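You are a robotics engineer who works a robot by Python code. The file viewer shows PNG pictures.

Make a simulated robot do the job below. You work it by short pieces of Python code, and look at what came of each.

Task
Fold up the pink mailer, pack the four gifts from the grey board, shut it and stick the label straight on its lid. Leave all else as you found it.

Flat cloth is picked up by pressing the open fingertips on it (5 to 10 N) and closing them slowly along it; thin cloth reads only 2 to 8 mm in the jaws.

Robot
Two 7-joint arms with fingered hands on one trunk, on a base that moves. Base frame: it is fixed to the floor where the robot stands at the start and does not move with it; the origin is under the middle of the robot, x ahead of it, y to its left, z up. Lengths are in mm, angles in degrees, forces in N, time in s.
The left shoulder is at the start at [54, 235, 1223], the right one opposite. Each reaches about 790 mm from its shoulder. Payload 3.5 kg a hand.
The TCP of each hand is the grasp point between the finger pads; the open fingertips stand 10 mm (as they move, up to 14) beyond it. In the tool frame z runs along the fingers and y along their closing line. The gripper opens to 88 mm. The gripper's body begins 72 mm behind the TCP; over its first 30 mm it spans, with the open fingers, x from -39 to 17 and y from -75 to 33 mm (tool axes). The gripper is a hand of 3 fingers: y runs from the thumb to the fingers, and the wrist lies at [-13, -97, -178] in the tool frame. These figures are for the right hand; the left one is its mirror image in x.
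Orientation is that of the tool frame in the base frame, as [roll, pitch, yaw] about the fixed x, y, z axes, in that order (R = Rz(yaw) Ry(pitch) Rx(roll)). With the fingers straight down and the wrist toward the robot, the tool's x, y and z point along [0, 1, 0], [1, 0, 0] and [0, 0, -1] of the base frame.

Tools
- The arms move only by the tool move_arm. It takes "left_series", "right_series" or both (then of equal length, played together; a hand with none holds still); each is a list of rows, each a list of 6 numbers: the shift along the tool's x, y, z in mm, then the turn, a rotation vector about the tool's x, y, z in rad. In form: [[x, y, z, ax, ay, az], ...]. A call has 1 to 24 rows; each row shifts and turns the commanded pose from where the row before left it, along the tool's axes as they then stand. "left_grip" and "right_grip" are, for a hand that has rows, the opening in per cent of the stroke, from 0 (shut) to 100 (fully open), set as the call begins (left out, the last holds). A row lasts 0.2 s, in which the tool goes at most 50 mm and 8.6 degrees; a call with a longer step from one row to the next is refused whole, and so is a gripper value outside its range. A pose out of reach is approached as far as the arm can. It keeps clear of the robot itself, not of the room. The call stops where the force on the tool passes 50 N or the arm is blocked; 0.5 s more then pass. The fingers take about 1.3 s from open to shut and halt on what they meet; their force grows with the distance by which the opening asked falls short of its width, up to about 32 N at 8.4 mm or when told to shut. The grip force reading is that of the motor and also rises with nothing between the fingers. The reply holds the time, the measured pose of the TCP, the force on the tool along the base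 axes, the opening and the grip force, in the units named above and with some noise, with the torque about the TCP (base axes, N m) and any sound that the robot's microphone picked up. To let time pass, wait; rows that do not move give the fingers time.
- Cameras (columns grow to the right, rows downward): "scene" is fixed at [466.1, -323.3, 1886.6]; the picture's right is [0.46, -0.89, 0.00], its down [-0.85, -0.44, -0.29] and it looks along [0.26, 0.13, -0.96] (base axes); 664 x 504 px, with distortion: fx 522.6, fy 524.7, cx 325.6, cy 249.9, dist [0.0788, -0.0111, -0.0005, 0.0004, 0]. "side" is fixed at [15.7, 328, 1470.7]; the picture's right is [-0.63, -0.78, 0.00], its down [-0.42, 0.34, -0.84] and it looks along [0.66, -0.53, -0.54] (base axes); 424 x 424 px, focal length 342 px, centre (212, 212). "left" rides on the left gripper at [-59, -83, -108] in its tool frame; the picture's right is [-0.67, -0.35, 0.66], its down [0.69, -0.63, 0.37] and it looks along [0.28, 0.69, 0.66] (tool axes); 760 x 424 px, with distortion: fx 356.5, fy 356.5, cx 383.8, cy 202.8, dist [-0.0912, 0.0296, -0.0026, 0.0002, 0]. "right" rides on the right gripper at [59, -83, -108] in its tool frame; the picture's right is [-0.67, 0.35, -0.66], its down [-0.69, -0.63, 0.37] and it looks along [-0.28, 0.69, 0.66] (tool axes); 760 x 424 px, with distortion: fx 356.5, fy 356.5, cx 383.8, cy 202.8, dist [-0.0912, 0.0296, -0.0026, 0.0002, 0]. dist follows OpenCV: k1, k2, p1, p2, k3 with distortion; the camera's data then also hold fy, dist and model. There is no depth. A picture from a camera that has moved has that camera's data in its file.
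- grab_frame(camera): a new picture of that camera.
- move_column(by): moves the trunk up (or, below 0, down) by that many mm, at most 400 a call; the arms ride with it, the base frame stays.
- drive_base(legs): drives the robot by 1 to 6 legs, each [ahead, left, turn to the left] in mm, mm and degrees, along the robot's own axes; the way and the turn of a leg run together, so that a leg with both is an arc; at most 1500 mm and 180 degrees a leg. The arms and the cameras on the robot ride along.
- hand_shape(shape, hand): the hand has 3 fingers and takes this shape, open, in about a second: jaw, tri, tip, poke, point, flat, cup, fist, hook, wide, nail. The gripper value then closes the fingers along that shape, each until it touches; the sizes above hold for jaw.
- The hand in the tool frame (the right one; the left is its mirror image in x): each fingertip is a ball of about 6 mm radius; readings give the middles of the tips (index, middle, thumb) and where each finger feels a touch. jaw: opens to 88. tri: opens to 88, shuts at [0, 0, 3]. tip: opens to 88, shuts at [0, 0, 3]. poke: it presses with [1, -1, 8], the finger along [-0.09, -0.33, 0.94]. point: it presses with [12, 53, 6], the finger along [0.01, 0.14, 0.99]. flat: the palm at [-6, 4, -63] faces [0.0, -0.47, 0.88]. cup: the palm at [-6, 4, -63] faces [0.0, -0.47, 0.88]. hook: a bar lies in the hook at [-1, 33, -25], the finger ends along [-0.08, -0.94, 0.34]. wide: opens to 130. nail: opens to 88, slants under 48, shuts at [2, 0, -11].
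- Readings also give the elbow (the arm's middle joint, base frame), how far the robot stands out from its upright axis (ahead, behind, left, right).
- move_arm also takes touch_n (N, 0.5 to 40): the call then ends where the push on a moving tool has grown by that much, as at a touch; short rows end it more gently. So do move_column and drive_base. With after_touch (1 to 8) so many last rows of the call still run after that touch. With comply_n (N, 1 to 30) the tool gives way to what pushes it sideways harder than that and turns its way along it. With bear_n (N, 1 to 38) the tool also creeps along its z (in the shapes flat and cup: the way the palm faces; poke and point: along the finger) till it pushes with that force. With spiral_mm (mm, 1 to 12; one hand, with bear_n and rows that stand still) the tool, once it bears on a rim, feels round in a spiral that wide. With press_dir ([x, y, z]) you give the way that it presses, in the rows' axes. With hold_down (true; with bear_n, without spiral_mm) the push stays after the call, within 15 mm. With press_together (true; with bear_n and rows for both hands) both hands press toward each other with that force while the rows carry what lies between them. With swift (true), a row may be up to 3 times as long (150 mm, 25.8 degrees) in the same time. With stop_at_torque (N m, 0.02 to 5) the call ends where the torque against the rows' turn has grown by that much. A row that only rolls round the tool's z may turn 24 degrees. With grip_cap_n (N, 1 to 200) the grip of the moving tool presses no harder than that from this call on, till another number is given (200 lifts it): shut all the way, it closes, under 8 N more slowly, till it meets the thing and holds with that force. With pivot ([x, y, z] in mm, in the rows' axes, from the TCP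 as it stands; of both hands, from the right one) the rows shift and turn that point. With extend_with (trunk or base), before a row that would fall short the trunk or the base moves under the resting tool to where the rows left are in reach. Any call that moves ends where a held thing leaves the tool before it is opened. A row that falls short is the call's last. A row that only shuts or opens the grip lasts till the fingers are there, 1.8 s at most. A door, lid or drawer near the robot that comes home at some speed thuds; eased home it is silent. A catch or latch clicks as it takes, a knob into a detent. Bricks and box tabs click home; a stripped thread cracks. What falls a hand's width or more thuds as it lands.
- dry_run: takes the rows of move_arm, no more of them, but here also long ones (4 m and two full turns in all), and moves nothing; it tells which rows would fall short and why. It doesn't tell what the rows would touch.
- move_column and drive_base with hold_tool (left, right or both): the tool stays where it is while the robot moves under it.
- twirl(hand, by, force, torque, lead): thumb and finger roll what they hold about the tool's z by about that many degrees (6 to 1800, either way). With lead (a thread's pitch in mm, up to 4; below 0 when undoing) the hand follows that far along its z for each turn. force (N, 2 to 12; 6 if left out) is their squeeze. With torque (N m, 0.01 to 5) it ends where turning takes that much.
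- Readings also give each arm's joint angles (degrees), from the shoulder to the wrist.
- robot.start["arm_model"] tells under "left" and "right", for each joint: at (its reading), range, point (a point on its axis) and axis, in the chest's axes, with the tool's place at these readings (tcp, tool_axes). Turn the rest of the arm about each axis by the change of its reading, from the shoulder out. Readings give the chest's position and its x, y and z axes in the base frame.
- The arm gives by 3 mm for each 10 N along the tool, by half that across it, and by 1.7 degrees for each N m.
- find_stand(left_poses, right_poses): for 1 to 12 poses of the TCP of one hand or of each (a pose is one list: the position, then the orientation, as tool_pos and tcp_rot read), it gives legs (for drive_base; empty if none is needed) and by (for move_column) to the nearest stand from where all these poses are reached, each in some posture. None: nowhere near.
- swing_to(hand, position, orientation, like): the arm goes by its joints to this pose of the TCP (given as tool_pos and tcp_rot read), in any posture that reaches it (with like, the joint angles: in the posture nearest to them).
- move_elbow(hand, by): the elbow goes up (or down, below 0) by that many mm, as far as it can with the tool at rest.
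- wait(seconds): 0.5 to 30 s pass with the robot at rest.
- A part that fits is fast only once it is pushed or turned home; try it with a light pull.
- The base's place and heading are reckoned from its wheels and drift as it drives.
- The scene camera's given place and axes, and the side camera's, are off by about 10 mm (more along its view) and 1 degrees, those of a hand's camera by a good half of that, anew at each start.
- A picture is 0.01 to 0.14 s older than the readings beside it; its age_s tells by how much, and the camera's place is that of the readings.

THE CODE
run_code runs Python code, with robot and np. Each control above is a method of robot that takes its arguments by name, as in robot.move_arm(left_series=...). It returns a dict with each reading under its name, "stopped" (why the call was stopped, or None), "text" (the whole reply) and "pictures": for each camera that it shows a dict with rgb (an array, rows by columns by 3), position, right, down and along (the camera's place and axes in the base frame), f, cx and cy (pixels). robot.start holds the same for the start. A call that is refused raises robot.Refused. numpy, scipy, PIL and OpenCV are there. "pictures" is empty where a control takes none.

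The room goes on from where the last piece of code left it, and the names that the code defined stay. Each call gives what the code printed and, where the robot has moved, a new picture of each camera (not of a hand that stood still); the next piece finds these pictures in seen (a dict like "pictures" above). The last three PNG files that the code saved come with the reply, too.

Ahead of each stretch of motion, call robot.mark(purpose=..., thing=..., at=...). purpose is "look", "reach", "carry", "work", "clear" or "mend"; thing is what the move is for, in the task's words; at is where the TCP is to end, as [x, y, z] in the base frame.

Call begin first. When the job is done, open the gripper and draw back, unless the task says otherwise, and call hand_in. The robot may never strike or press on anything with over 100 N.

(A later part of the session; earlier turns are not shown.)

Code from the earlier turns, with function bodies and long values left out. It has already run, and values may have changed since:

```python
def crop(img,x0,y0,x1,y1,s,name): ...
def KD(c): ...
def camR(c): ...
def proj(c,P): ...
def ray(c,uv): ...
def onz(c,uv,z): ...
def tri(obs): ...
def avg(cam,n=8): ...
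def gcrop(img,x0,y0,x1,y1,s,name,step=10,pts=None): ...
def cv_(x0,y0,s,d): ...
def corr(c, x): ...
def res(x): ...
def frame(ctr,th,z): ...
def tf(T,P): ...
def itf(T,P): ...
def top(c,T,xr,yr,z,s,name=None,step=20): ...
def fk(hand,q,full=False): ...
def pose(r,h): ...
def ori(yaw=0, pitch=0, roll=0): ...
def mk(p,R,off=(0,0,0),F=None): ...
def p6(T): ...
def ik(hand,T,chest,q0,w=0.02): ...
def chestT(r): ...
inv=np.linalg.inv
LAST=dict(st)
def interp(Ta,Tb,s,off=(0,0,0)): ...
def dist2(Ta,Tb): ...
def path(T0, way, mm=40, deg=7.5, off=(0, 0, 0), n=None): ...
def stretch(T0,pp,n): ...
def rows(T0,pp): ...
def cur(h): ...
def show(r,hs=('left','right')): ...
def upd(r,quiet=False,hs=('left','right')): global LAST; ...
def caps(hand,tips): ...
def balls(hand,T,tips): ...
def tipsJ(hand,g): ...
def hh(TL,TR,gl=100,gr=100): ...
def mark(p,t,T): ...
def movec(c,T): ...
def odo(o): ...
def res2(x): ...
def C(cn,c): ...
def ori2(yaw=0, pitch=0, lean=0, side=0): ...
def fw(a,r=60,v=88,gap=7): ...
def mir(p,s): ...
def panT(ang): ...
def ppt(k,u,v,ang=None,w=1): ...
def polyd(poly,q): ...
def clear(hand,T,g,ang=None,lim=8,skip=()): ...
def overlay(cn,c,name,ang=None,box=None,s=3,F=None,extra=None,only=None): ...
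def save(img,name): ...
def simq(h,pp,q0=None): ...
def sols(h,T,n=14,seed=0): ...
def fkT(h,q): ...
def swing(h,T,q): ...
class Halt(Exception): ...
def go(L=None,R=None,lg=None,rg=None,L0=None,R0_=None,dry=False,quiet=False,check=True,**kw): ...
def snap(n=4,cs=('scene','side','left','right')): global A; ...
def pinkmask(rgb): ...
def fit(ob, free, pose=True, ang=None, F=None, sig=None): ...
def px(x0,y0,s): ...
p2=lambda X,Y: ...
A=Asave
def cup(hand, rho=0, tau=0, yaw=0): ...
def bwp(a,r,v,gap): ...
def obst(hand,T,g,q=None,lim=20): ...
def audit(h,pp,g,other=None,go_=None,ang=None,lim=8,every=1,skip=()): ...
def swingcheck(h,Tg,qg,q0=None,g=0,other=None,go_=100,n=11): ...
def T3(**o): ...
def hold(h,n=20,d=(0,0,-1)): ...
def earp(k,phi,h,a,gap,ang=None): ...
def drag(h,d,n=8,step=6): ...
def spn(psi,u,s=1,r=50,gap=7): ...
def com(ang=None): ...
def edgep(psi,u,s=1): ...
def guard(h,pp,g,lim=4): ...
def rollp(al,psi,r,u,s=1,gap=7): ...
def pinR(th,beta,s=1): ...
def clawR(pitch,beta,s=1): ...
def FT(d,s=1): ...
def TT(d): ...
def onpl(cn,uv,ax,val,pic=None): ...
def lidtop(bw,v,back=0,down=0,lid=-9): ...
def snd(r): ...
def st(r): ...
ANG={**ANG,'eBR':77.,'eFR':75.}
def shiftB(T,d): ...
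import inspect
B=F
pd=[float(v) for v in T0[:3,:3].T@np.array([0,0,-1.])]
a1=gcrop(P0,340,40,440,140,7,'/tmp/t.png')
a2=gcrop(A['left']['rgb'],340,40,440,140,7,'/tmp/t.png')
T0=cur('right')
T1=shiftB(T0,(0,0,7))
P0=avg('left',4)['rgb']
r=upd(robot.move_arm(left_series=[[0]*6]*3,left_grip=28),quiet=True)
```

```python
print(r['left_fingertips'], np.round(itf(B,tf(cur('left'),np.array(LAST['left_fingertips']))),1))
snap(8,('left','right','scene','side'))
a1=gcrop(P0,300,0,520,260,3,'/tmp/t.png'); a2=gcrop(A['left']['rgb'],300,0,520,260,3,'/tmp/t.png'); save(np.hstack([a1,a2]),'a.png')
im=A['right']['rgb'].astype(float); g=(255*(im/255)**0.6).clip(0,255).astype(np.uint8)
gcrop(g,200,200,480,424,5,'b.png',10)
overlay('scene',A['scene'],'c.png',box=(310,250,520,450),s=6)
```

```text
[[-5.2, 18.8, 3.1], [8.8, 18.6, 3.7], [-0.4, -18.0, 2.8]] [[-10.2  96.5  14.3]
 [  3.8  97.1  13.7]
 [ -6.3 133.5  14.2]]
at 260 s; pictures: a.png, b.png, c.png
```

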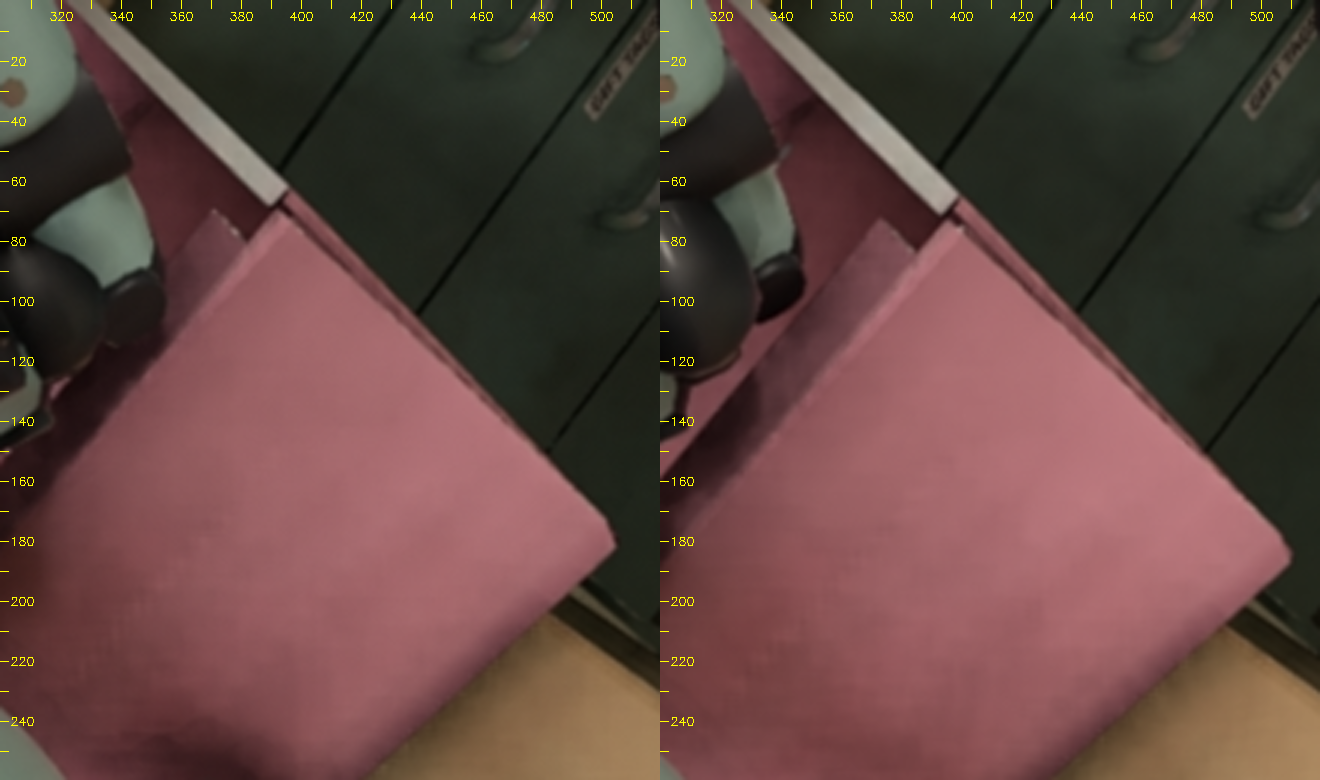

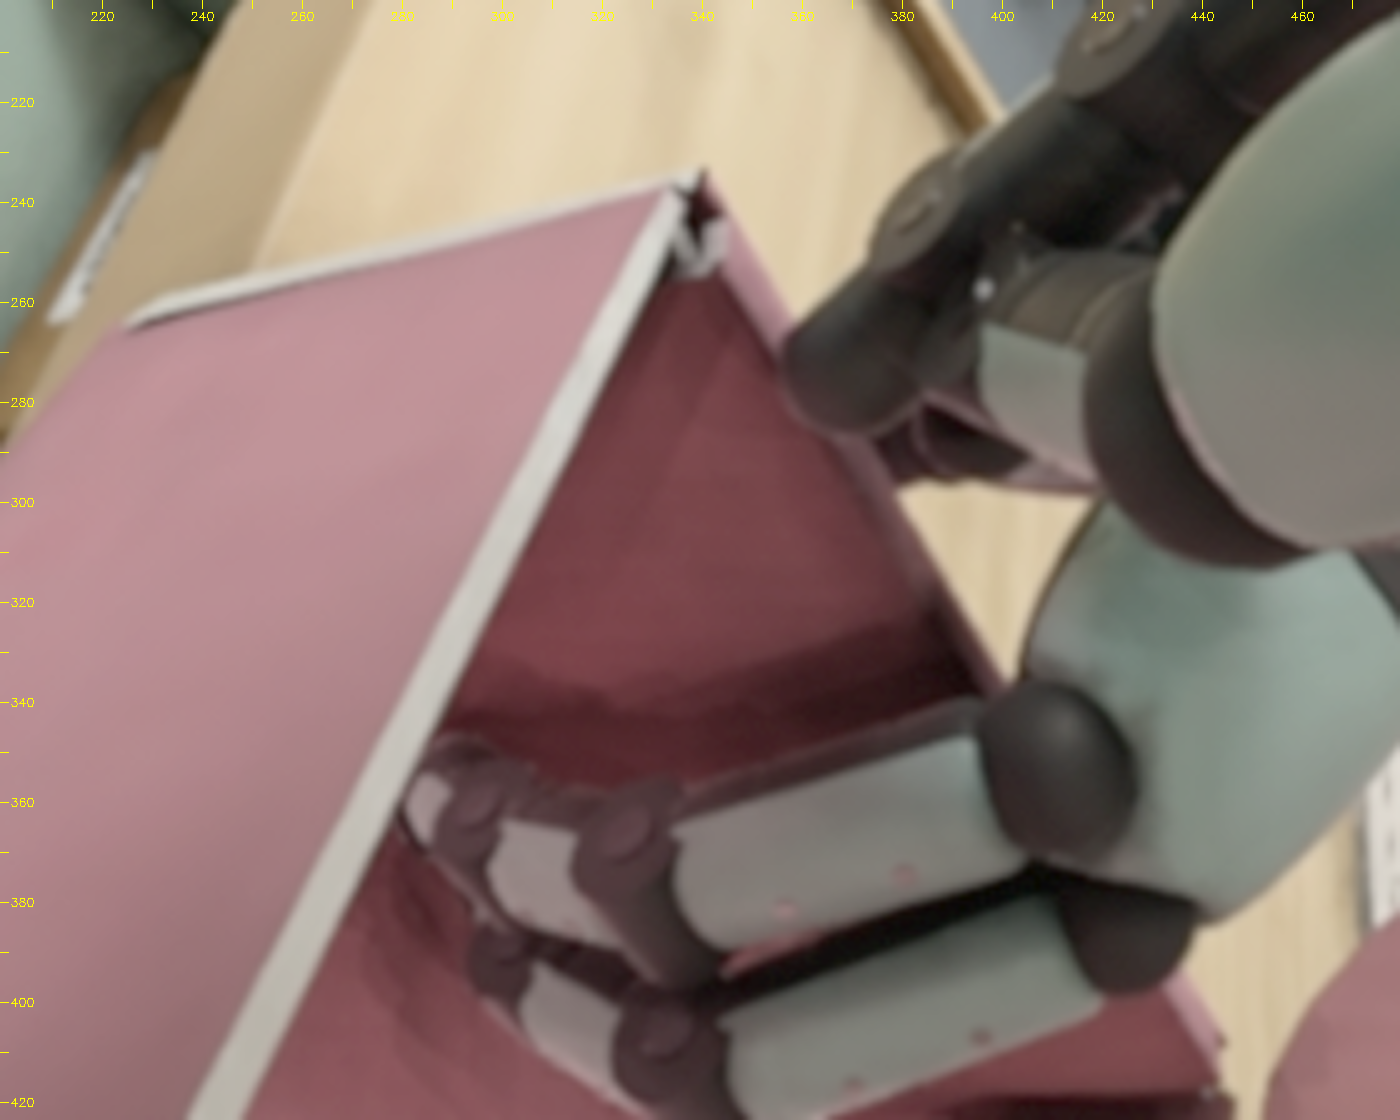

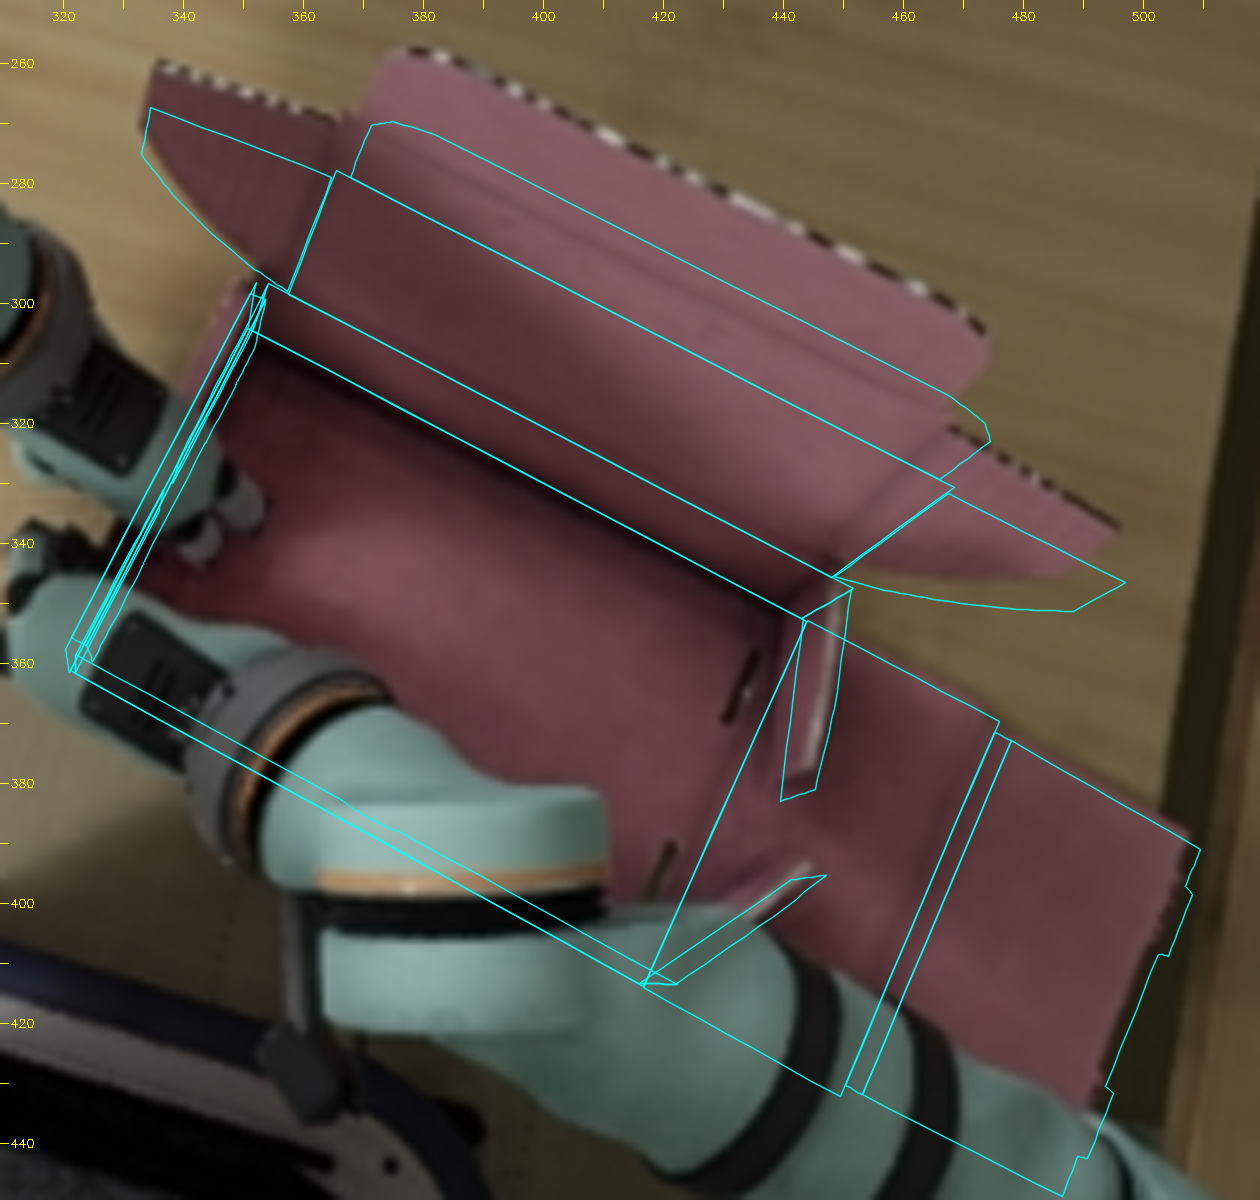

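```python
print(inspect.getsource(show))
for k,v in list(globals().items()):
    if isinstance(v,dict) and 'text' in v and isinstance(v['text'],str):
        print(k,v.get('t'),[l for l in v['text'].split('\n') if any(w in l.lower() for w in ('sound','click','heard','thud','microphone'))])
print([k for k in LAST])
snap(16,('left','right','scene','side'))
gcrop(A['right']['rgb'],315,220,375,280,18,'a.png',5)
gcrop(A['left']['rgb'],360,55,420,115,18,'b.png',5)
print(np.round(itf(B,C('left',A['left'])['position']),1),np.round(itf(B,C('right',A['right'])['position']),1))
```

```text
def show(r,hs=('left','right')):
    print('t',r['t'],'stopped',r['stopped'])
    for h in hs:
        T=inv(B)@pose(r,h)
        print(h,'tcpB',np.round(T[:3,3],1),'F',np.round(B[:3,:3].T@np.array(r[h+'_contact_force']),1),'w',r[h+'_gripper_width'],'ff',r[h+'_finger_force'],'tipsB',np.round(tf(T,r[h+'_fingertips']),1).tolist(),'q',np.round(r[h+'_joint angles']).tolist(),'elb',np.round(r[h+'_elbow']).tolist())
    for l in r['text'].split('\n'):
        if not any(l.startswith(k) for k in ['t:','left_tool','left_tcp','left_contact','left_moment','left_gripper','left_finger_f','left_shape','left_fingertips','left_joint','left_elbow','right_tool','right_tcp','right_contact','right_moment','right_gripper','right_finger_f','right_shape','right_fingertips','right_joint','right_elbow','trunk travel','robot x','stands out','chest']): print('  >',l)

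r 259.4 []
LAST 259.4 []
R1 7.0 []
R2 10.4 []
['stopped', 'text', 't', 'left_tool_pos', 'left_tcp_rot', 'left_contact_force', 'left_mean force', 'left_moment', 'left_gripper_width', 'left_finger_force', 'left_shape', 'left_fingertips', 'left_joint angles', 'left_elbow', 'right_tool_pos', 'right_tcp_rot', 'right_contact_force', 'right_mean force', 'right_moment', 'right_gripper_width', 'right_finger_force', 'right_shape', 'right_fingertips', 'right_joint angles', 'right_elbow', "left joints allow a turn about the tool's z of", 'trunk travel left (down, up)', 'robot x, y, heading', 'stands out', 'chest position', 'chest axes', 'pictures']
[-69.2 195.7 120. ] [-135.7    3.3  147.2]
at 260 s; pictures: a.png, b.png
```

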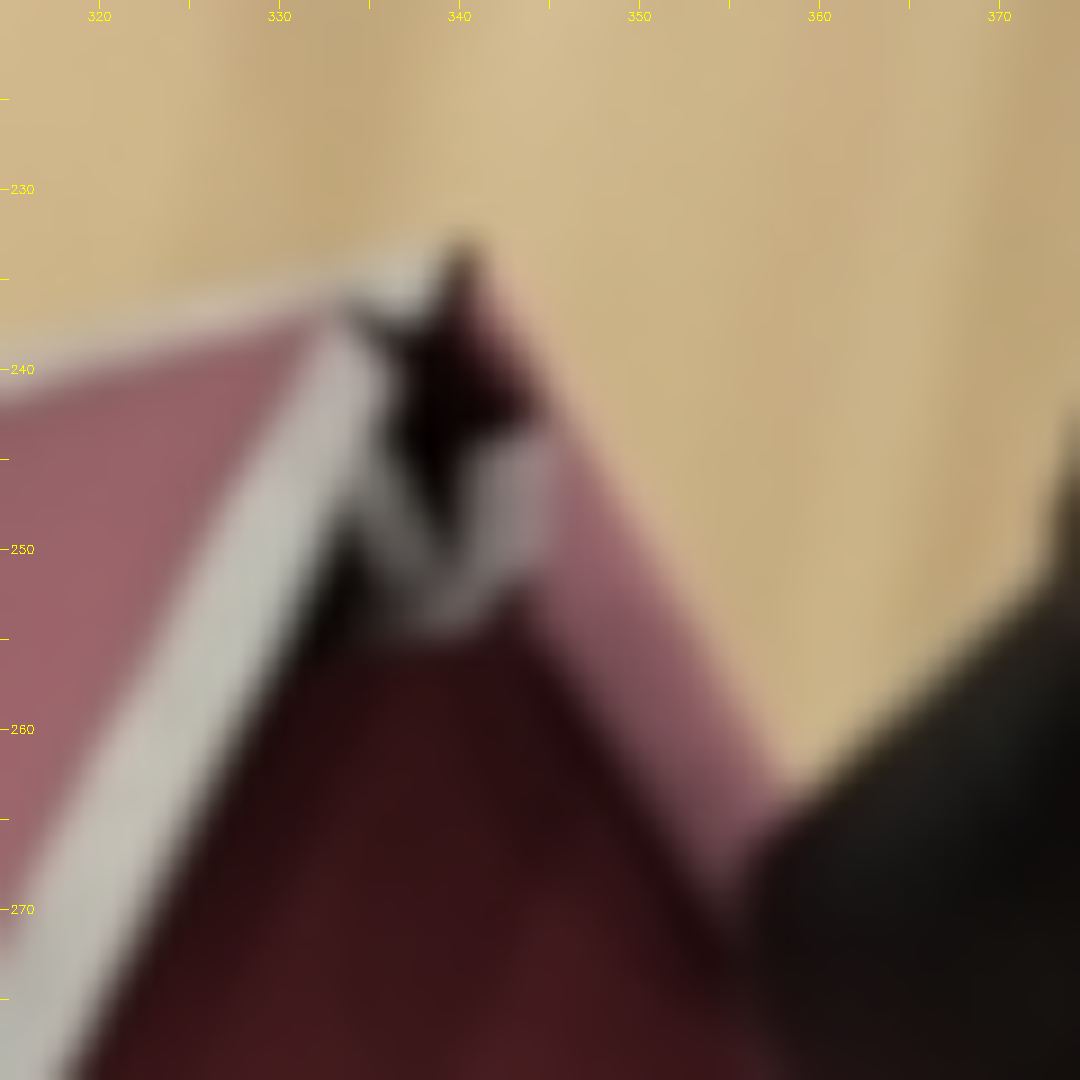

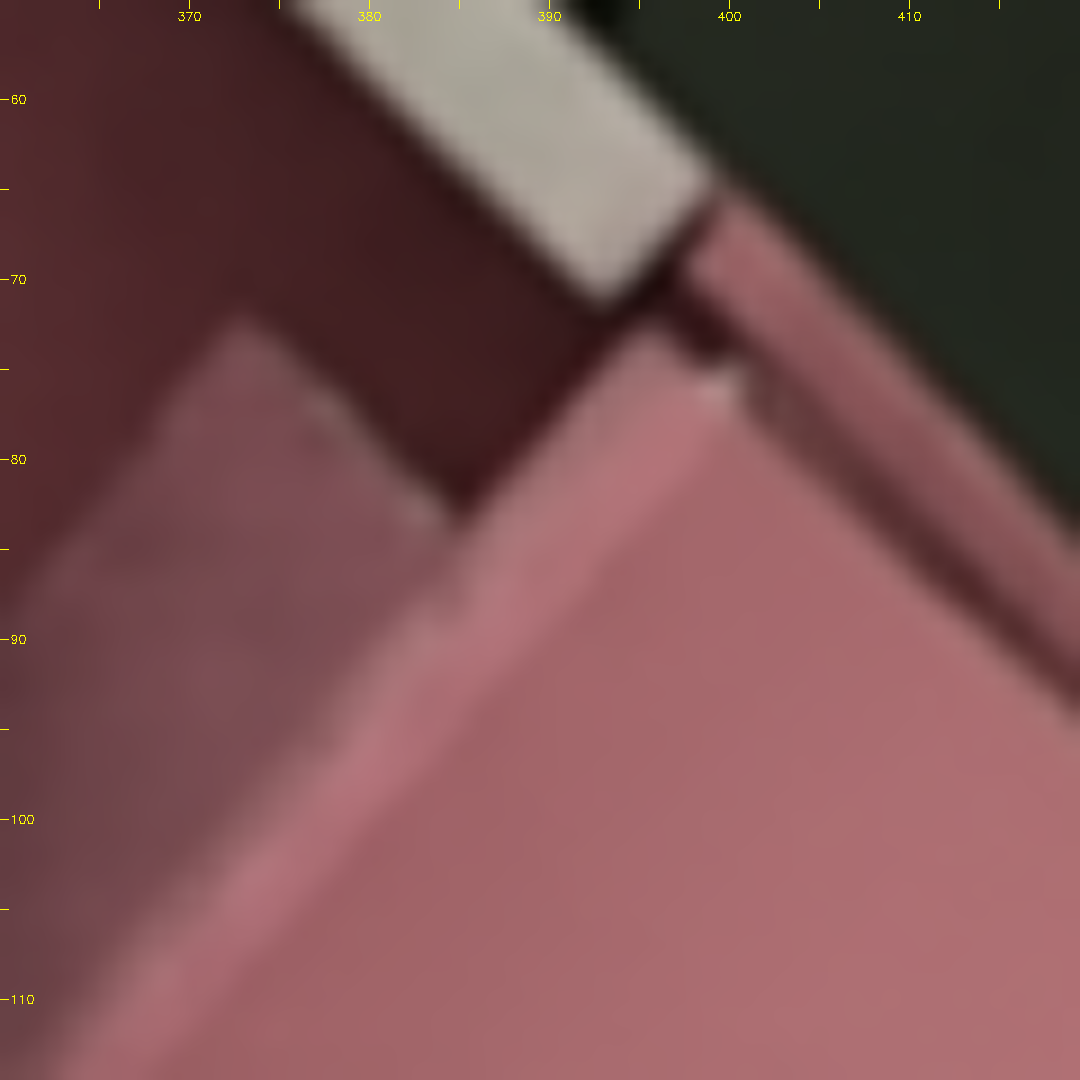

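```python
ob=[('left','oL',(-67,177,0),(400.5,77)),('left','oL',(-67,107,0),(509.5,185)),('left','oL',(67,107,0),(296,369)),
    ('left','fw',(-135.3,105,0),(399,64)),('left','sL',(-63,183,0),(373,72)),
    ('right','fw',(-135.3,105,0),(333,237)),('right','oL',(-67,177,0),(339.5,233)),
    ('scene','floor',(21,-101.5,2),(430.7,370)),('scene','floor',(49,-101.5,2),(436,358)),('scene','floor',(-21,-101.5,2),(421.5,390)),
    ('scene','wL',(236,157,1),(336,260)),('scene','iR',(60.5,-251,1),(507.5,388))]
ob=[o for o in ob if o[3]!=(296,369)]
a,F=fit(ob,['fw','oL','sL','bw'])
B=F; ANG.update(a); ANG['iL']=270-ANG['oL']-ANG['sL']
overlay('scene',A['scene'],'c.png',box=(310,250,520,450),s=6)
TL=cur('left'); print(np.round(itf(B,TL[:3,3]),1))
c0=C('right',A['right']); TR=cur('right'); Mc=inv(TR)@np.block([[camR(c0).T,np.array(c0['position'])[:,None]],[np.zeros((1,3)),np.ones((1,1))]])
def camat(T,c0=c0,Mc=Mc):
    M=T@Mc; c=dict(c0); c['position']=M[:3,3]; c['right']=M[:3,0]; c['down']=M[:3,1]; c['along']=M[:3,2]; return c
res=[]
for u in (0,15,30):
  for v in (-10,10,30):
    for z in (40,60,80):
      for yaw in (60,75,90,105):
        for pit in (-20,-10,0,15):
          for lean in (0,15):
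            T=mk((u,v,z),ori2(yaw,pit,lean)); cp=itf(B,(T@Mc)[:3,3])
            if cp[0]<-62: continue
            d=np.linalg.norm(cp-[-35,101,2]); 
            if d>240: continue
            if hh(TL,T,28,0)[0]<12 or clear('right',T,0,lim=8): continue
            uv=proj(camat(T),tf(B,[[-35,101,2]]))[0]
            res.append((round(d),u,v,z,yaw,pit,lean,np.round(cp).tolist(),np.round(uv).tolist()))
res.sort(); [print(x) for x in res[:25]];
```

```text
shift [1.1 4.5 0.3] {'fw': np.float64(88.1), 'oL': np.float64(87.8), 'sL': np.float64(61.2), 'bw': np.float64(83.3)} res [[0.4, 0.2], [1.6, -0.6], [2.2, -0.0], [0.1, -0.1], [1.0, 2.7], [2.6, 2.8], [0.0, 0.1], [0.3, -0.4], [0.7, -0.7], [-0.2, -0.1], [0.3, 0.7]]
[ -6.  111.1  17.2]
(196, 15, 10, 40, 60, -20, 0, [-58.0, 3.0, 171.0], [288.0, 73.0])
(198, 30, 30, 40, 75, -10, 0, [-44.0, -16.0, 161.0], [282.0, 101.0])
(201, 30, 30, 40, 75, 0, 0, [-49.0, -36.0, 148.0], [268.0, 116.0])
(203, 30, 30, 40, 75, 15, 0, [-56.0, -60.0, 123.0], [245.0, 138.0])
(205, 30, 10, 40, 75, -20, 0, [-38.0, -15.0, 171.0], [314.0, 58.0])
(205, 30, 30, 60, 60, -10, 0, [-54.0, 4.0, 181.0], [227.0, 126.0])
(206, 15, 10, 40, 75, -20, 0, [-53.0, -15.0, 171.0], [337.0, 76.0])
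(207, 15, -10, 40, 60, -20, 0, [-58.0, -17.0, 171.0], [297.0, 40.0])
(208, 30, 30, 40, 90, 15, 15, [-49.0, -79.0, 105.0], [292.0, 117.0])
(210, 30, 10, 40, 90, -10, 15, [-59.0, -54.0, 142.0], [351.0, 61.0])
(211, 30, 10, 40, 75, -10, 0, [-44.0, -36.0, 161.0], [298.0, 76.0])
(212, 15, 10, 40, 75, -10, 0, [-59.0, -36.0, 161.0], [320.0, 93.0])
(212, 30, 30, 60, 75, -20, 0, [-38.0, 5.0, 191.0], [286.0, 101.0])
(214, 15, 10, 60, 60, -20, 0, [-58.0, 3.0, 191.0], [279.0, 89.0])
(215, 30, -10, 40, 90, -20, 15, [-61.0, -52.0, 151.0], [390.0, 24.0])
(215, 30, 10, 40, 75, 0, 0, [-49.0, -56.0, 148.0], [281.0, 93.0])
(215, 30, 10, 60, 60, -10, 0, [-54.0, -16.0, 181.0], [236.0, 95.0])
(215, 30, 30, 60, 75, -10, 0, [-44.0, -16.0, 181.0], [270.0, 118.0])
(215, 30, 30, 60, 75, 15, 0, [-56.0, -60.0, 143.0], [226.0, 159.0])
(216, 0, 10, 40, 90, -20, 0, [-60.0, -32.0, 171.0], [398.0, 110.0])
(216, 30, 10, 60, 90, -20, 15, [-61.0, -32.0, 171.0], [347.0, 53.0])
(216, 30, 30, 60, 75, 0, 0, [-49.0, -36.0, 168.0], [253.0, 134.0])
(217, 15, 30, 40, 90, 15, 0, [-45.0, -79.0, 123.0], [301.0, 165.0])
(217, 30, -10, 40, 75, -20, 0, [-38.0, -35.0, 171.0], [330.0, 33.0])
(217, 30, 10, 40, 90, 0, 15, [-56.0, -74.0, 129.0], [333.0, 80.0])
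at 260 s; pictures: c.png
```

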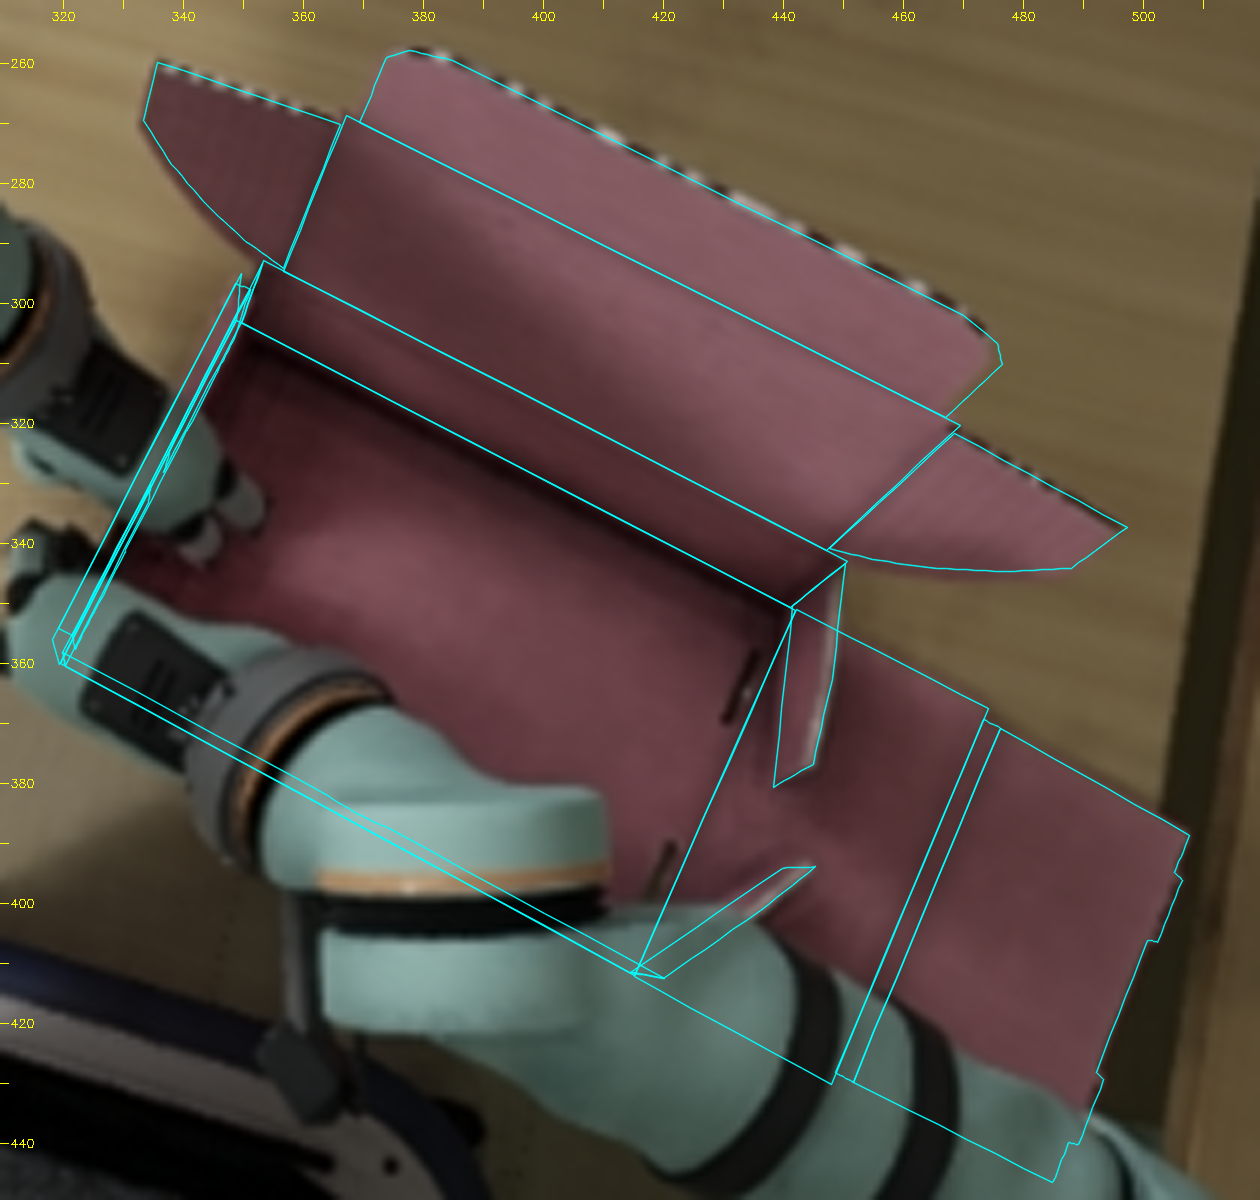

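```python
T0=cur('right')
Tv=mk((28,25,55),ori2(75,-8,0))
way=[shiftB(T0,(-2,-12,14)),mk((-25,35,100),ori2(84,5,11)),Tv]
pp=path(T0,way,35,8); print(len(pp))
audit('right',pp,0,TL,28,lim=10)
go(R=pp,dry=True);
```

```text
6
0 [-53, 92, 97] [('cover', 'cam', 16.2)] [] (14, 'palm1', 'midD') [31, 25, -57, 125, 44, -73, 14] 0.0 [-104, -314, 161]
1 [-39, 63, 98] [] [] (12, 'palm1', 'midD') [32, 29, -54, 126, 51, -77, 18] 0.0 [-97, -332, 171]
2 [-25, 35, 100] [] [] (31, 'palm1', 'midD') [33, 33, -51, 127, 58, -80, 22] 0.0 [-89, -351, 184]
3 [-7, 32, 85] [] [] (19, 'palm1', 'idxP') [36, 32, -50, 121, 63, -83, 25] 0.0 [-78, -342, 190]
4 [10, 28, 70] [] [] (11, 'palm2', 'idxP') [38, 31, -50, 115, 67, -85, 27] 0.0 [-67, -332, 196]
5 [28, 25, 55] [] [] (16, 'midP', 'idxP') [41, 30, -51, 108, 72, -87, 29] 0.0 [-57, -320, 202]
every row is in reach
right fingertips at the last pose, as now bent (base frame): [[650.0, -366.0, 857.0], [666.0, -363.0, 854.0], [658.0, -358.0, 858.0]]
at 260 s; pictures: scene, side
```

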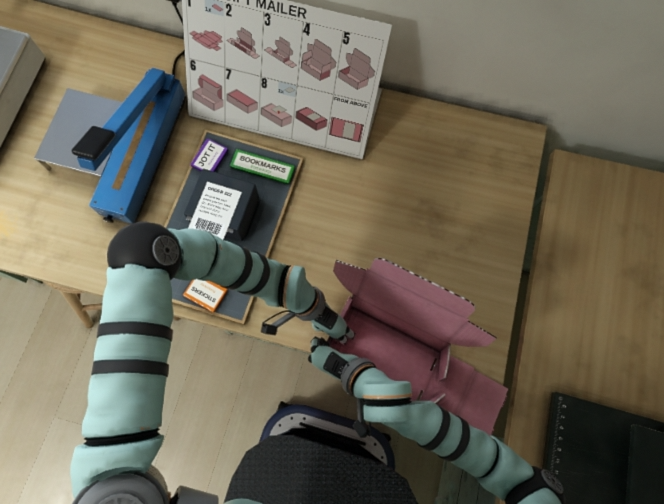

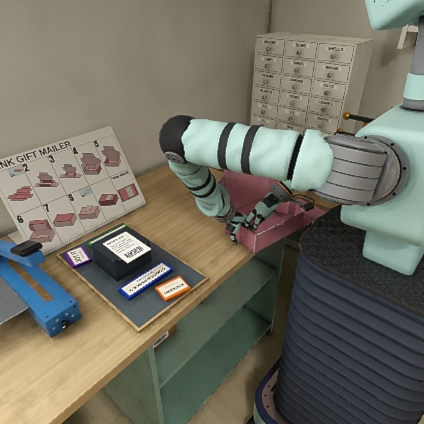

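```python
Tv=mk((26,18,55),ori2(76,-6,0))
way=[shiftB(T0,(-3,-12,14)),mk((-28,30,100),ori2(84,5,11)),Tv]
pp=path(T0,way,35,8)
mark('look','tabs of the left side wall',Tv)
r=go(R=pp,quiet=True); st(r)
snap(24,('right',)); 
im=A['right']['rgb'].astype(float); g=(255*(im/255)**0.55).clip(0,255).astype(np.uint8)
uv=proj(C('right',A['right']),tf(B,[[-35,101,2],[35,101,2]])); print(uv)
x,y=uv[0].astype(int); gcrop(g,x-45,y-45,x+45,y+45,12,'a.png',5)
x,y=uv[1].astype(int); gcrop(g,x-45,y-45,x+45,y+45,12,'b.png',5)
```

```text
L w 25.8 ff 0.0 F [-1.2, -0.2, 0.3] | R tcp [26.5 17.8 56.5] F [0.2, -0.2, 0.0] w 0.0 ff 24.7 None
SOUND: []
[[282.56487325 109.83289122]
 [373.95248383 175.5665527 ]]
at 261 s; pictures: scene, right, side, a.png, b.png
```

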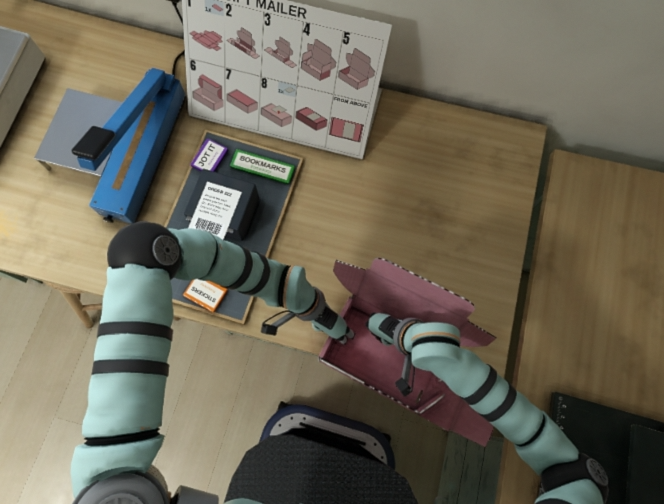

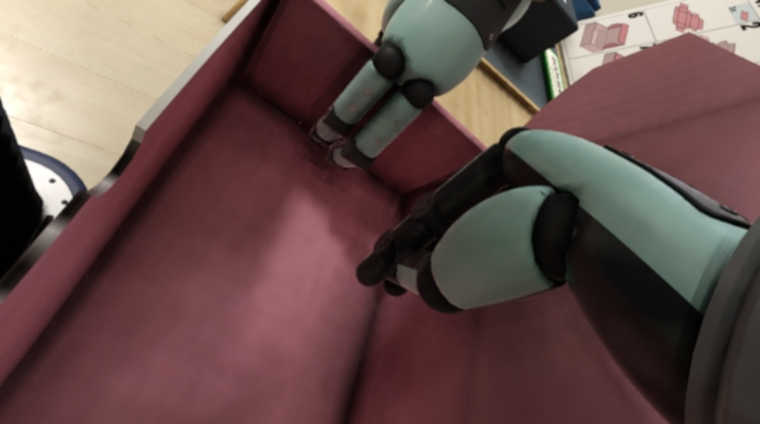

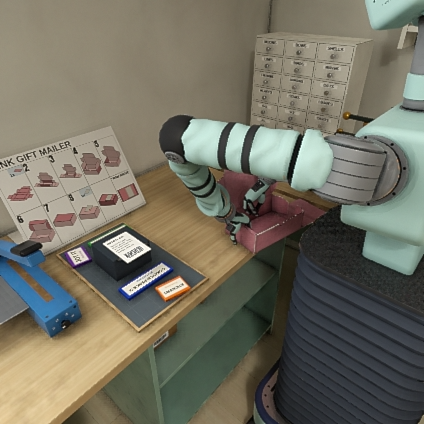

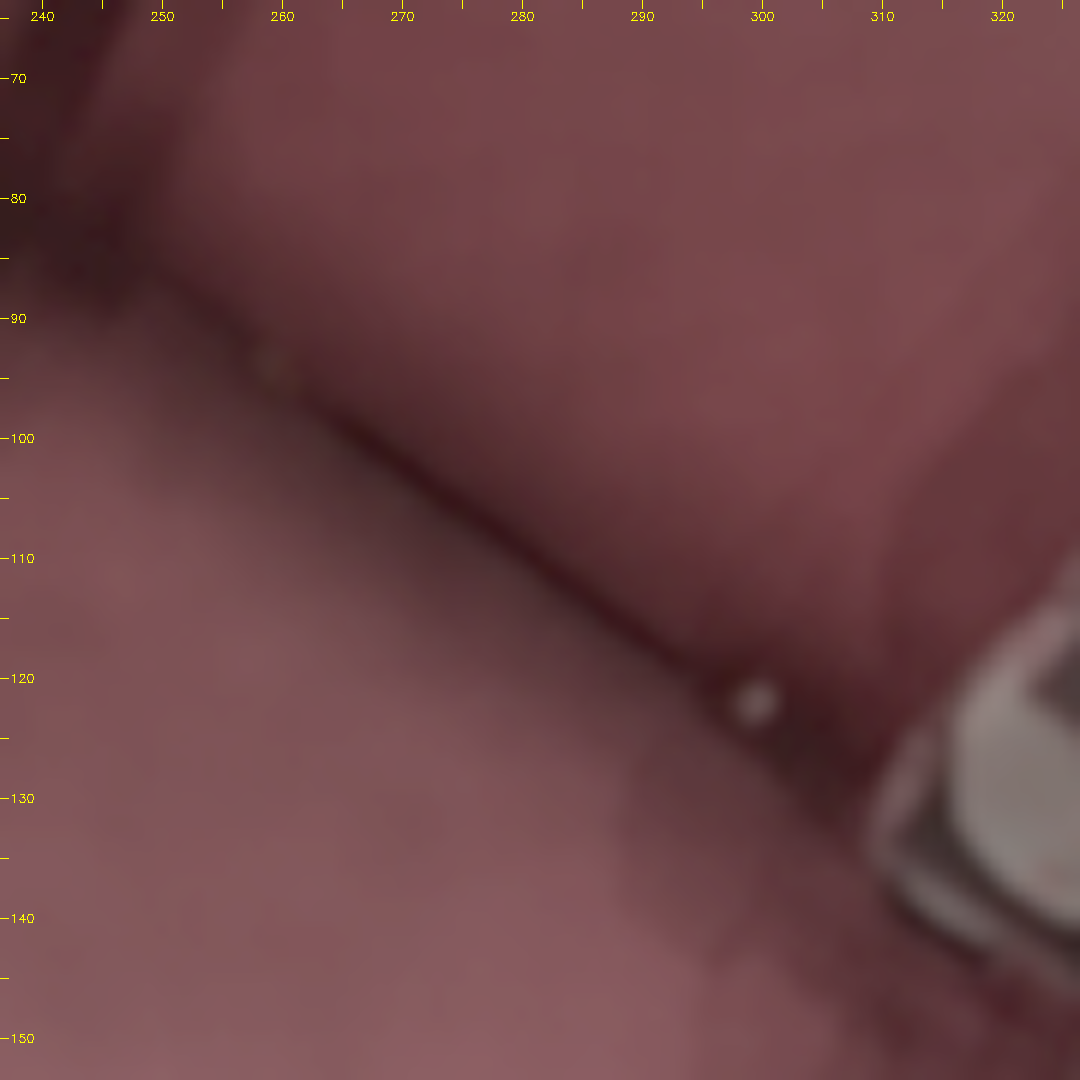

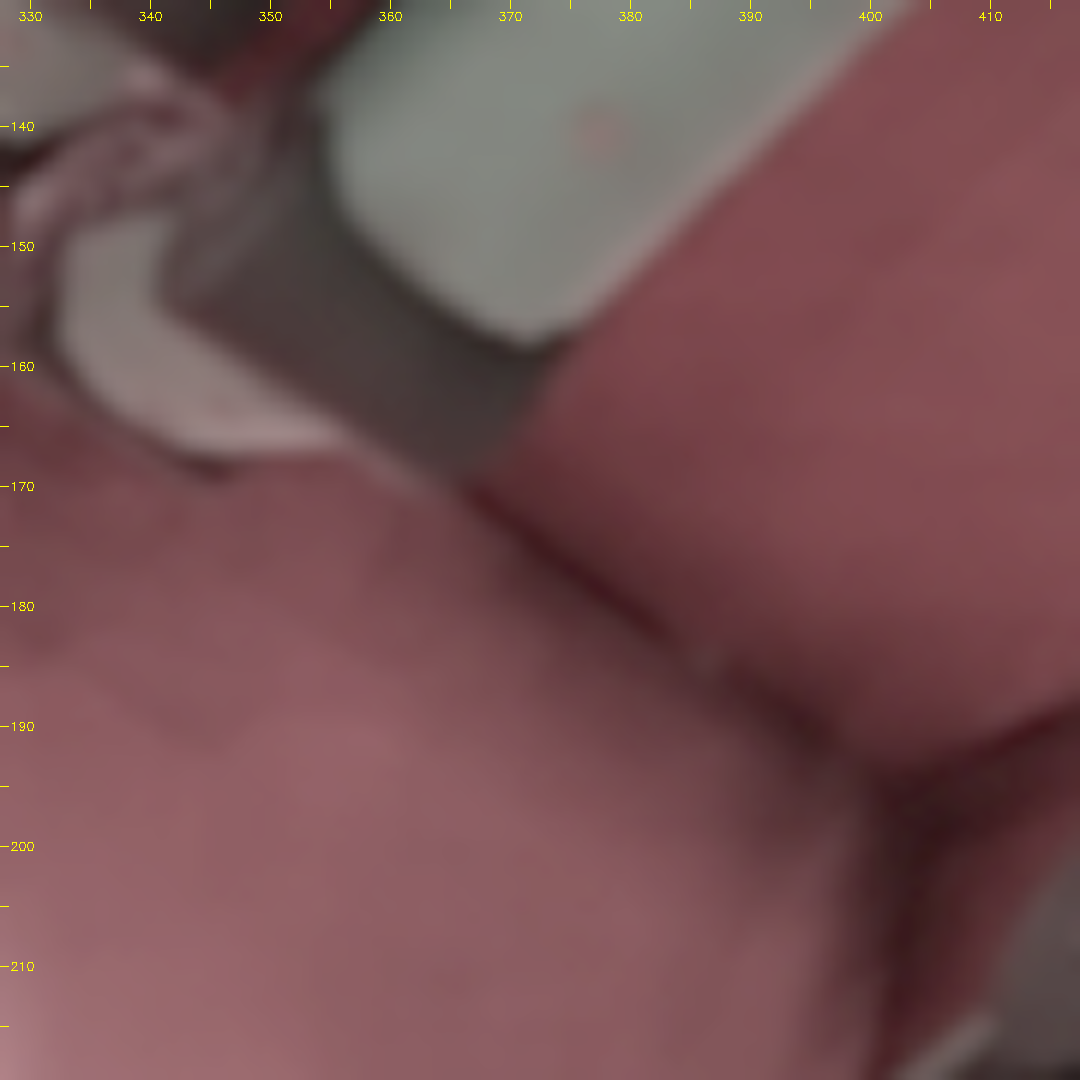

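```python
import linecache
ks=sorted([k for k in linecache.cache if k.startswith('code')],key=lambda s:int(s[4:]))
print('crest',ppt('sL',0,183,w=0).round(1),ppt('iL',0,183,w=0).round(1))
TL=cur('left'); ftl=np.array(LAST['left_fingertips'])[:2].mean(0); print(ftl)
Lp=mk((0,102.8,86),clawR(0,0),ftl)
WL=path(TL,[shiftB(TL,(0,-1,40)),mk((-3,93,86),clawR(0,0),ftl),(Lp,10)],40)
Re=ori2(90,36,0); TIP=(0,0,3)
an={**ANG,'eFR':60,'eBR':76}
T0=cur('right')
Re0=mk(earp('eFR',57,46,42,15),Re,TIP)
WR=path(T0,[mk((5,-25,92),ori2(82,10,0),TIP),mk((-20,-105,96),ori2(88,28,0),TIP),mk((-24,-140,84),Re,TIP),(Re0,20)],45,8.3)
audit('left',WL,28,ang=an); audit('right',WR,0,ang=an)
PH=(62,76,90,104,117,128,138)
EB=[mk(earp('eFR',ph,46,42,7),Re,TIP) for ph in PH]
for T,ph,q in zip(EB,PH,simq('right',WR+EB)[len(WR):]): print(np.round(itf(B,T[:3,3])),clear('right',T,0,{**an,'eFR':ph},lim=10),q[0])
```

```text
crest [  0.  105.   74.9] [  0.  103.5  74. ]
[ 1.8  18.15  3.2 ]
0 [-6, 110, 37] [('eFL', 'idxD', 5.8), ('eBL', 'midD', 6.5), ('iL', 'midD', 5.0)] []  [97, 40, -128, 102, -11, 15, 73] 0.0 [-90, 354, 444]
1 [-6, 110, 57] [('eFL', 'idxD', 6.3), ('eBL', 'midD', 7.8), ('iL', 'midD', 5.5)] []  [100, 42, -129, 104, -10, 16, 74] 0.0 [-92, 354, 462]
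2 [-5, 111, 89] [] []  [106, 43, -130, 107, -10, 19, 75] 0.0 [-97, 351, 493]
3 [-3, 116, 89] [('sL', 'idxD', 6.6), ('iL', 'idxD', 6.6)] []  [106, 44, -130, 107, -11, 19, 75] 0.0 [-98, 354, 493]
4 [-2, 121, 89] [('sL', 'midD', 4.9), ('iL', 'midD', 4.9)] []  [105, 44, -130, 106, -11, 20, 74] 0.0 [-100, 357, 492]
0 [19, 3, 69] [] []  [35, 36, -47, 115, 72, -79, 21] 0.0 [-75, -362, 200]
1 [12, -11, 82] [] []  [31, 40, -43, 120, 74, -74, 14] 0.0 [-92, -388, 200]
2 [5, -26, 95] [] []  [26, 44, -39, 124, 77, -68, 7] 0.0 [-110, -413, 203]
3 [-3, -52, 96] [] []  [18, 48, -34, 125, 84, -59, -8] 0.0 [-143, -445, 206]
4 [-12, -79, 97] [] []  [10, 51, -27, 125, 95, -55, -25] 0.0 [-179, -468, 209]
5 [-20, -106, 99] [] []  [2, 51, -20, 123, 110, -56, -42] 0.0 [-216, -479, 206]
6 [-24, -142, 86] [] []  [-6, 47, -11, 116, 129, -66, -60] 0.0 [-255, -475, 194]
7 [-30, -142, 74] [('eFR', 'idxD', 7.5)] []  [-7, 45, -12, 115, 129, -66, -62] 0.0 [-262, -472, 190]
8 [-36, -143, 62] [('eFR', 'midD', -0.5)] []  [-8, 44, -12, 113, 129, -67, -64] 0.0 [-269, -469, 186]
9 [-42, -143, 50] [('eFR', 'midD', 0.9)] []  [-9, 43, -13, 112, 128, -67, -66] 0.0 [-276, -465, 183]
[ -35. -134.   50.] [('eFR', 'midD', -6.6)] [-7, 42, -14, 112, 127, -66, -65]
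[ -29. -125.   51.] [('eFR', 'midD', -7.2)] [-6, 42, -15, 111, 126, -66, -64]
[ -26. -115.   51.] [('eFR', 'idxD', -5.1)] [-4, 41, -16, 111, 124, -65, -63]
[ -25. -104.   51.] [('eFR', 'idxD', -6.2)] [-3, 40, -17, 111, 122, -64, -62]
[-27. -95.  51.] [('eFR', 'idxD', -6.9)] [-3, 39, -18, 112, 120, -63, -61]
[-30. -87.  51.] [('eFR', 'idxD', -7.2)] [-2, 38, -19, 112, 118, -62, -60]
[-34. -81.  51.] [('eFR', 'idxD', -7.0)] [-3, 38, -20, 113, 117, -61, -59]
at 261 s; pictures: none, as the robot has not moved
```

```python
gC=56; dC=13+0.866*gC
Re=ori2(90,30,0); FRc=FT(dC,-1)
def touchear(k,ph,h,a,R,off,g,want=0.,hand='right'):
    gap=8.
    for i in range(4):
        T=mk(earp(k,ph,h,a,gap),R,off); c=[x[2] for x in clear(hand,T,g,{**an,k:ph},lim=99) if x[0]==k][0]; gap+=want-c
    return mk(earp(k,ph,h,a,gap),R,off)
Re0=touchear('eFR',58,50,42,Re,FRc,gC,9)
WR=path(T0,[mk((5,-45,104),ori2(82,10,0)),mk((-20,-105,108),ori2(88,24,0),FRc),shiftB(Re0,(0,-8,42)),(Re0,22)],45,8.3)
audit('right',WR,[10,25,40]+[gC]*20,ang=an,lim=10)
PH=(62,76,90,104,116,126,135)
EB=[touchear('eFR',ph,50,42,Re,FRc,gC) for ph in PH]
for T,ph,q in zip(EB,PH,simq('right',WR+EB)[len(WR):]): print(np.round(itf(B,tf(T,FRc))),clear('right',T,gC,{**an,'eFR':ph},lim=12),q[0])
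n=len(WR); WLs=stretch(TL,WL,n)
print([hh(a_,b_,28,gC)[0] for a_,b_ in zip(WLs,WR)])
go(L=WL,R=WR,dry=True);
```

```text
0 [19, -3, 72] [] []  [35, 37, -46, 116, 73, -79, 21] 0.0 [-76, -368, 202]
1 [12, -24, 88] [] []  [30, 42, -42, 122, 76, -74, 14] 0.0 [-95, -400, 206]
2 [5, -45, 104] [] []  [25, 47, -37, 126, 80, -68, 5] 0.0 [-116, -430, 212]
3 [-4, -75, 102] [] []  [17, 52, -31, 127, 87, -61, -9] 0.0 [-150, -461, 217]
4 [-14, -104, 100] [] []  [8, 55, -24, 127, 98, -57, -25] 0.0 [-186, -483, 222]
5 [-23, -134, 98] [] []  [-1, 55, -17, 125, 111, -58, -41] 0.0 [-222, -495, 223]
6 [-34, -157, 90] [] []  [-7, 54, -12, 122, 120, -61, -51] 0.0 [-252, -500, 222]
7 [-45, -181, 81] [] []  [-12, 52, -8, 119, 129, -66, -60] 0.0 [-276, -501, 222]
8 [-45, -177, 60] [] []  [-12, 50, -10, 116, 127, -67, -62] 0.0 [-278, -492, 210]
9 [-45, -173, 39] [] []  [-11, 47, -12, 113, 126, -67, -65] 0.0 [-279, -483, 200]
[ -36. -134.   52.] [('eFR', 'midD', 0.0)] [-9, 47, -13, 113, 124, -66, -63]
[ -30. -124.   52.] [('eFR', 'midD', 0.0)] [-7, 46, -14, 112, 123, -66, -62]
[ -26. -113.   52.] [('eFR', 'midD', 0.0)] [-5, 45, -16, 112, 121, -65, -60]
[ -25. -104.   52.] [('eFR', 'idxD', 0.0)] [-4, 44, -17, 112, 119, -64, -59]
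[-26. -96.  52.] [('eFR', 'idxD', 0.0)] [-4, 44, -18, 113, 118, -63, -58]
[-27. -90.  52.] [('eFR', 'idxD', -0.0)] [-3, 43, -18, 113, 116, -63, -57]
[-30. -84.  52.] [('eFR', 'idxD', -0.0)] [-3, 42, -19, 114, 115, -62, -57]
[30, 53, 78, 105, 134, 165, 192, 219, 219, 220]
every row is in reach
left fingertips at the last pose, as now bent (base frame): [[621.0, -283.0, 887.0], [635.0, -283.0, 887.0], [627.0, -246.0, 888.0]]
right fingertips at the last pose, as now bent (base frame): [[573.0, -562.0, 836.0], [588.0, -555.0, 838.0], [579.0, -554.0, 843.0]]
at 261 s; pictures: scene, side
```

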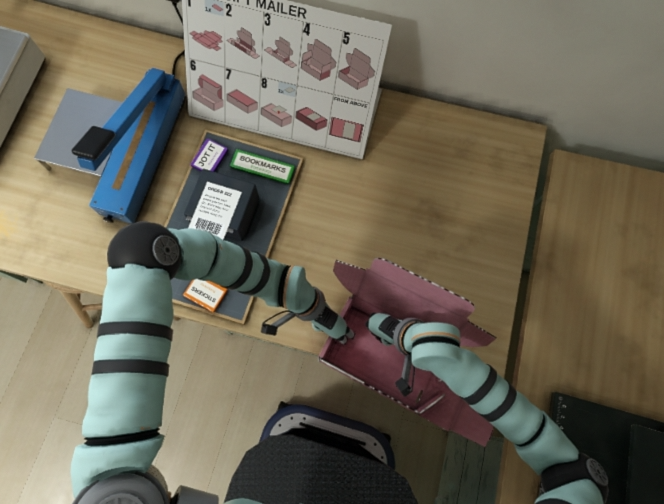

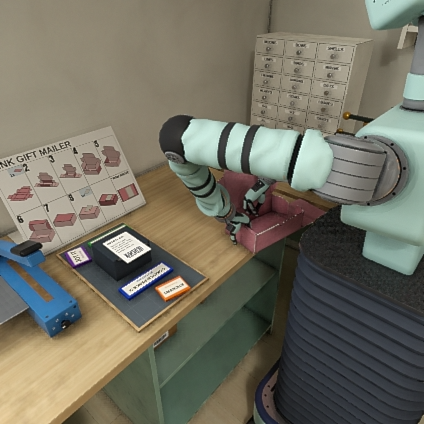

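```python
mark('reach','top of the left side wall, and the right front ear',WL[-1])
r=go(L=WL,R=WR,rg=gC)
snap(6)
overlay('left',A['left'],'a.png',box=(200,0,560,380),s=3,only=['oL','sL','fw'])
overlay('right',A['right'],'b.png',ang=an,s=2)
```

```text
t 264.3 stopped None
left tcpB [ -1.  119.3  87.9] F [-0.1 -1.   0.3] w 25.8 ff 0.1 tipsB [[-5.5, 101.1, 84.7], [7.3, 101.2, 84.7], [-0.7, 138.4, 85.9]] q [105.0, 44.0, -130.0, 106.0, -10.0, 20.0, 74.0] elb [532.0, -27.0, 1293.0]
right tcpB [ -44.9 -172.3   39.2] F [-0.7 -0.4 -0.4] w 49.7 ff 0.1 tipsB [[-49.1, -145.1, 51.7], [-36.4, -144.0, 51.9], [-44.7, -197.3, 21.2]] q [-10.0, 53.0, -16.0, 114.0, 128.0, -60.0, -68.0] elb [353.0, -880.0, 1020.0]
  > left joints allow a turn about the tool's z of: [190.0, -120.0]
  > right joints allow a turn about the tool's z of: [40.0, -280.0]
at 264 s; pictures: scene, right, left, side, a.png, b.png
```

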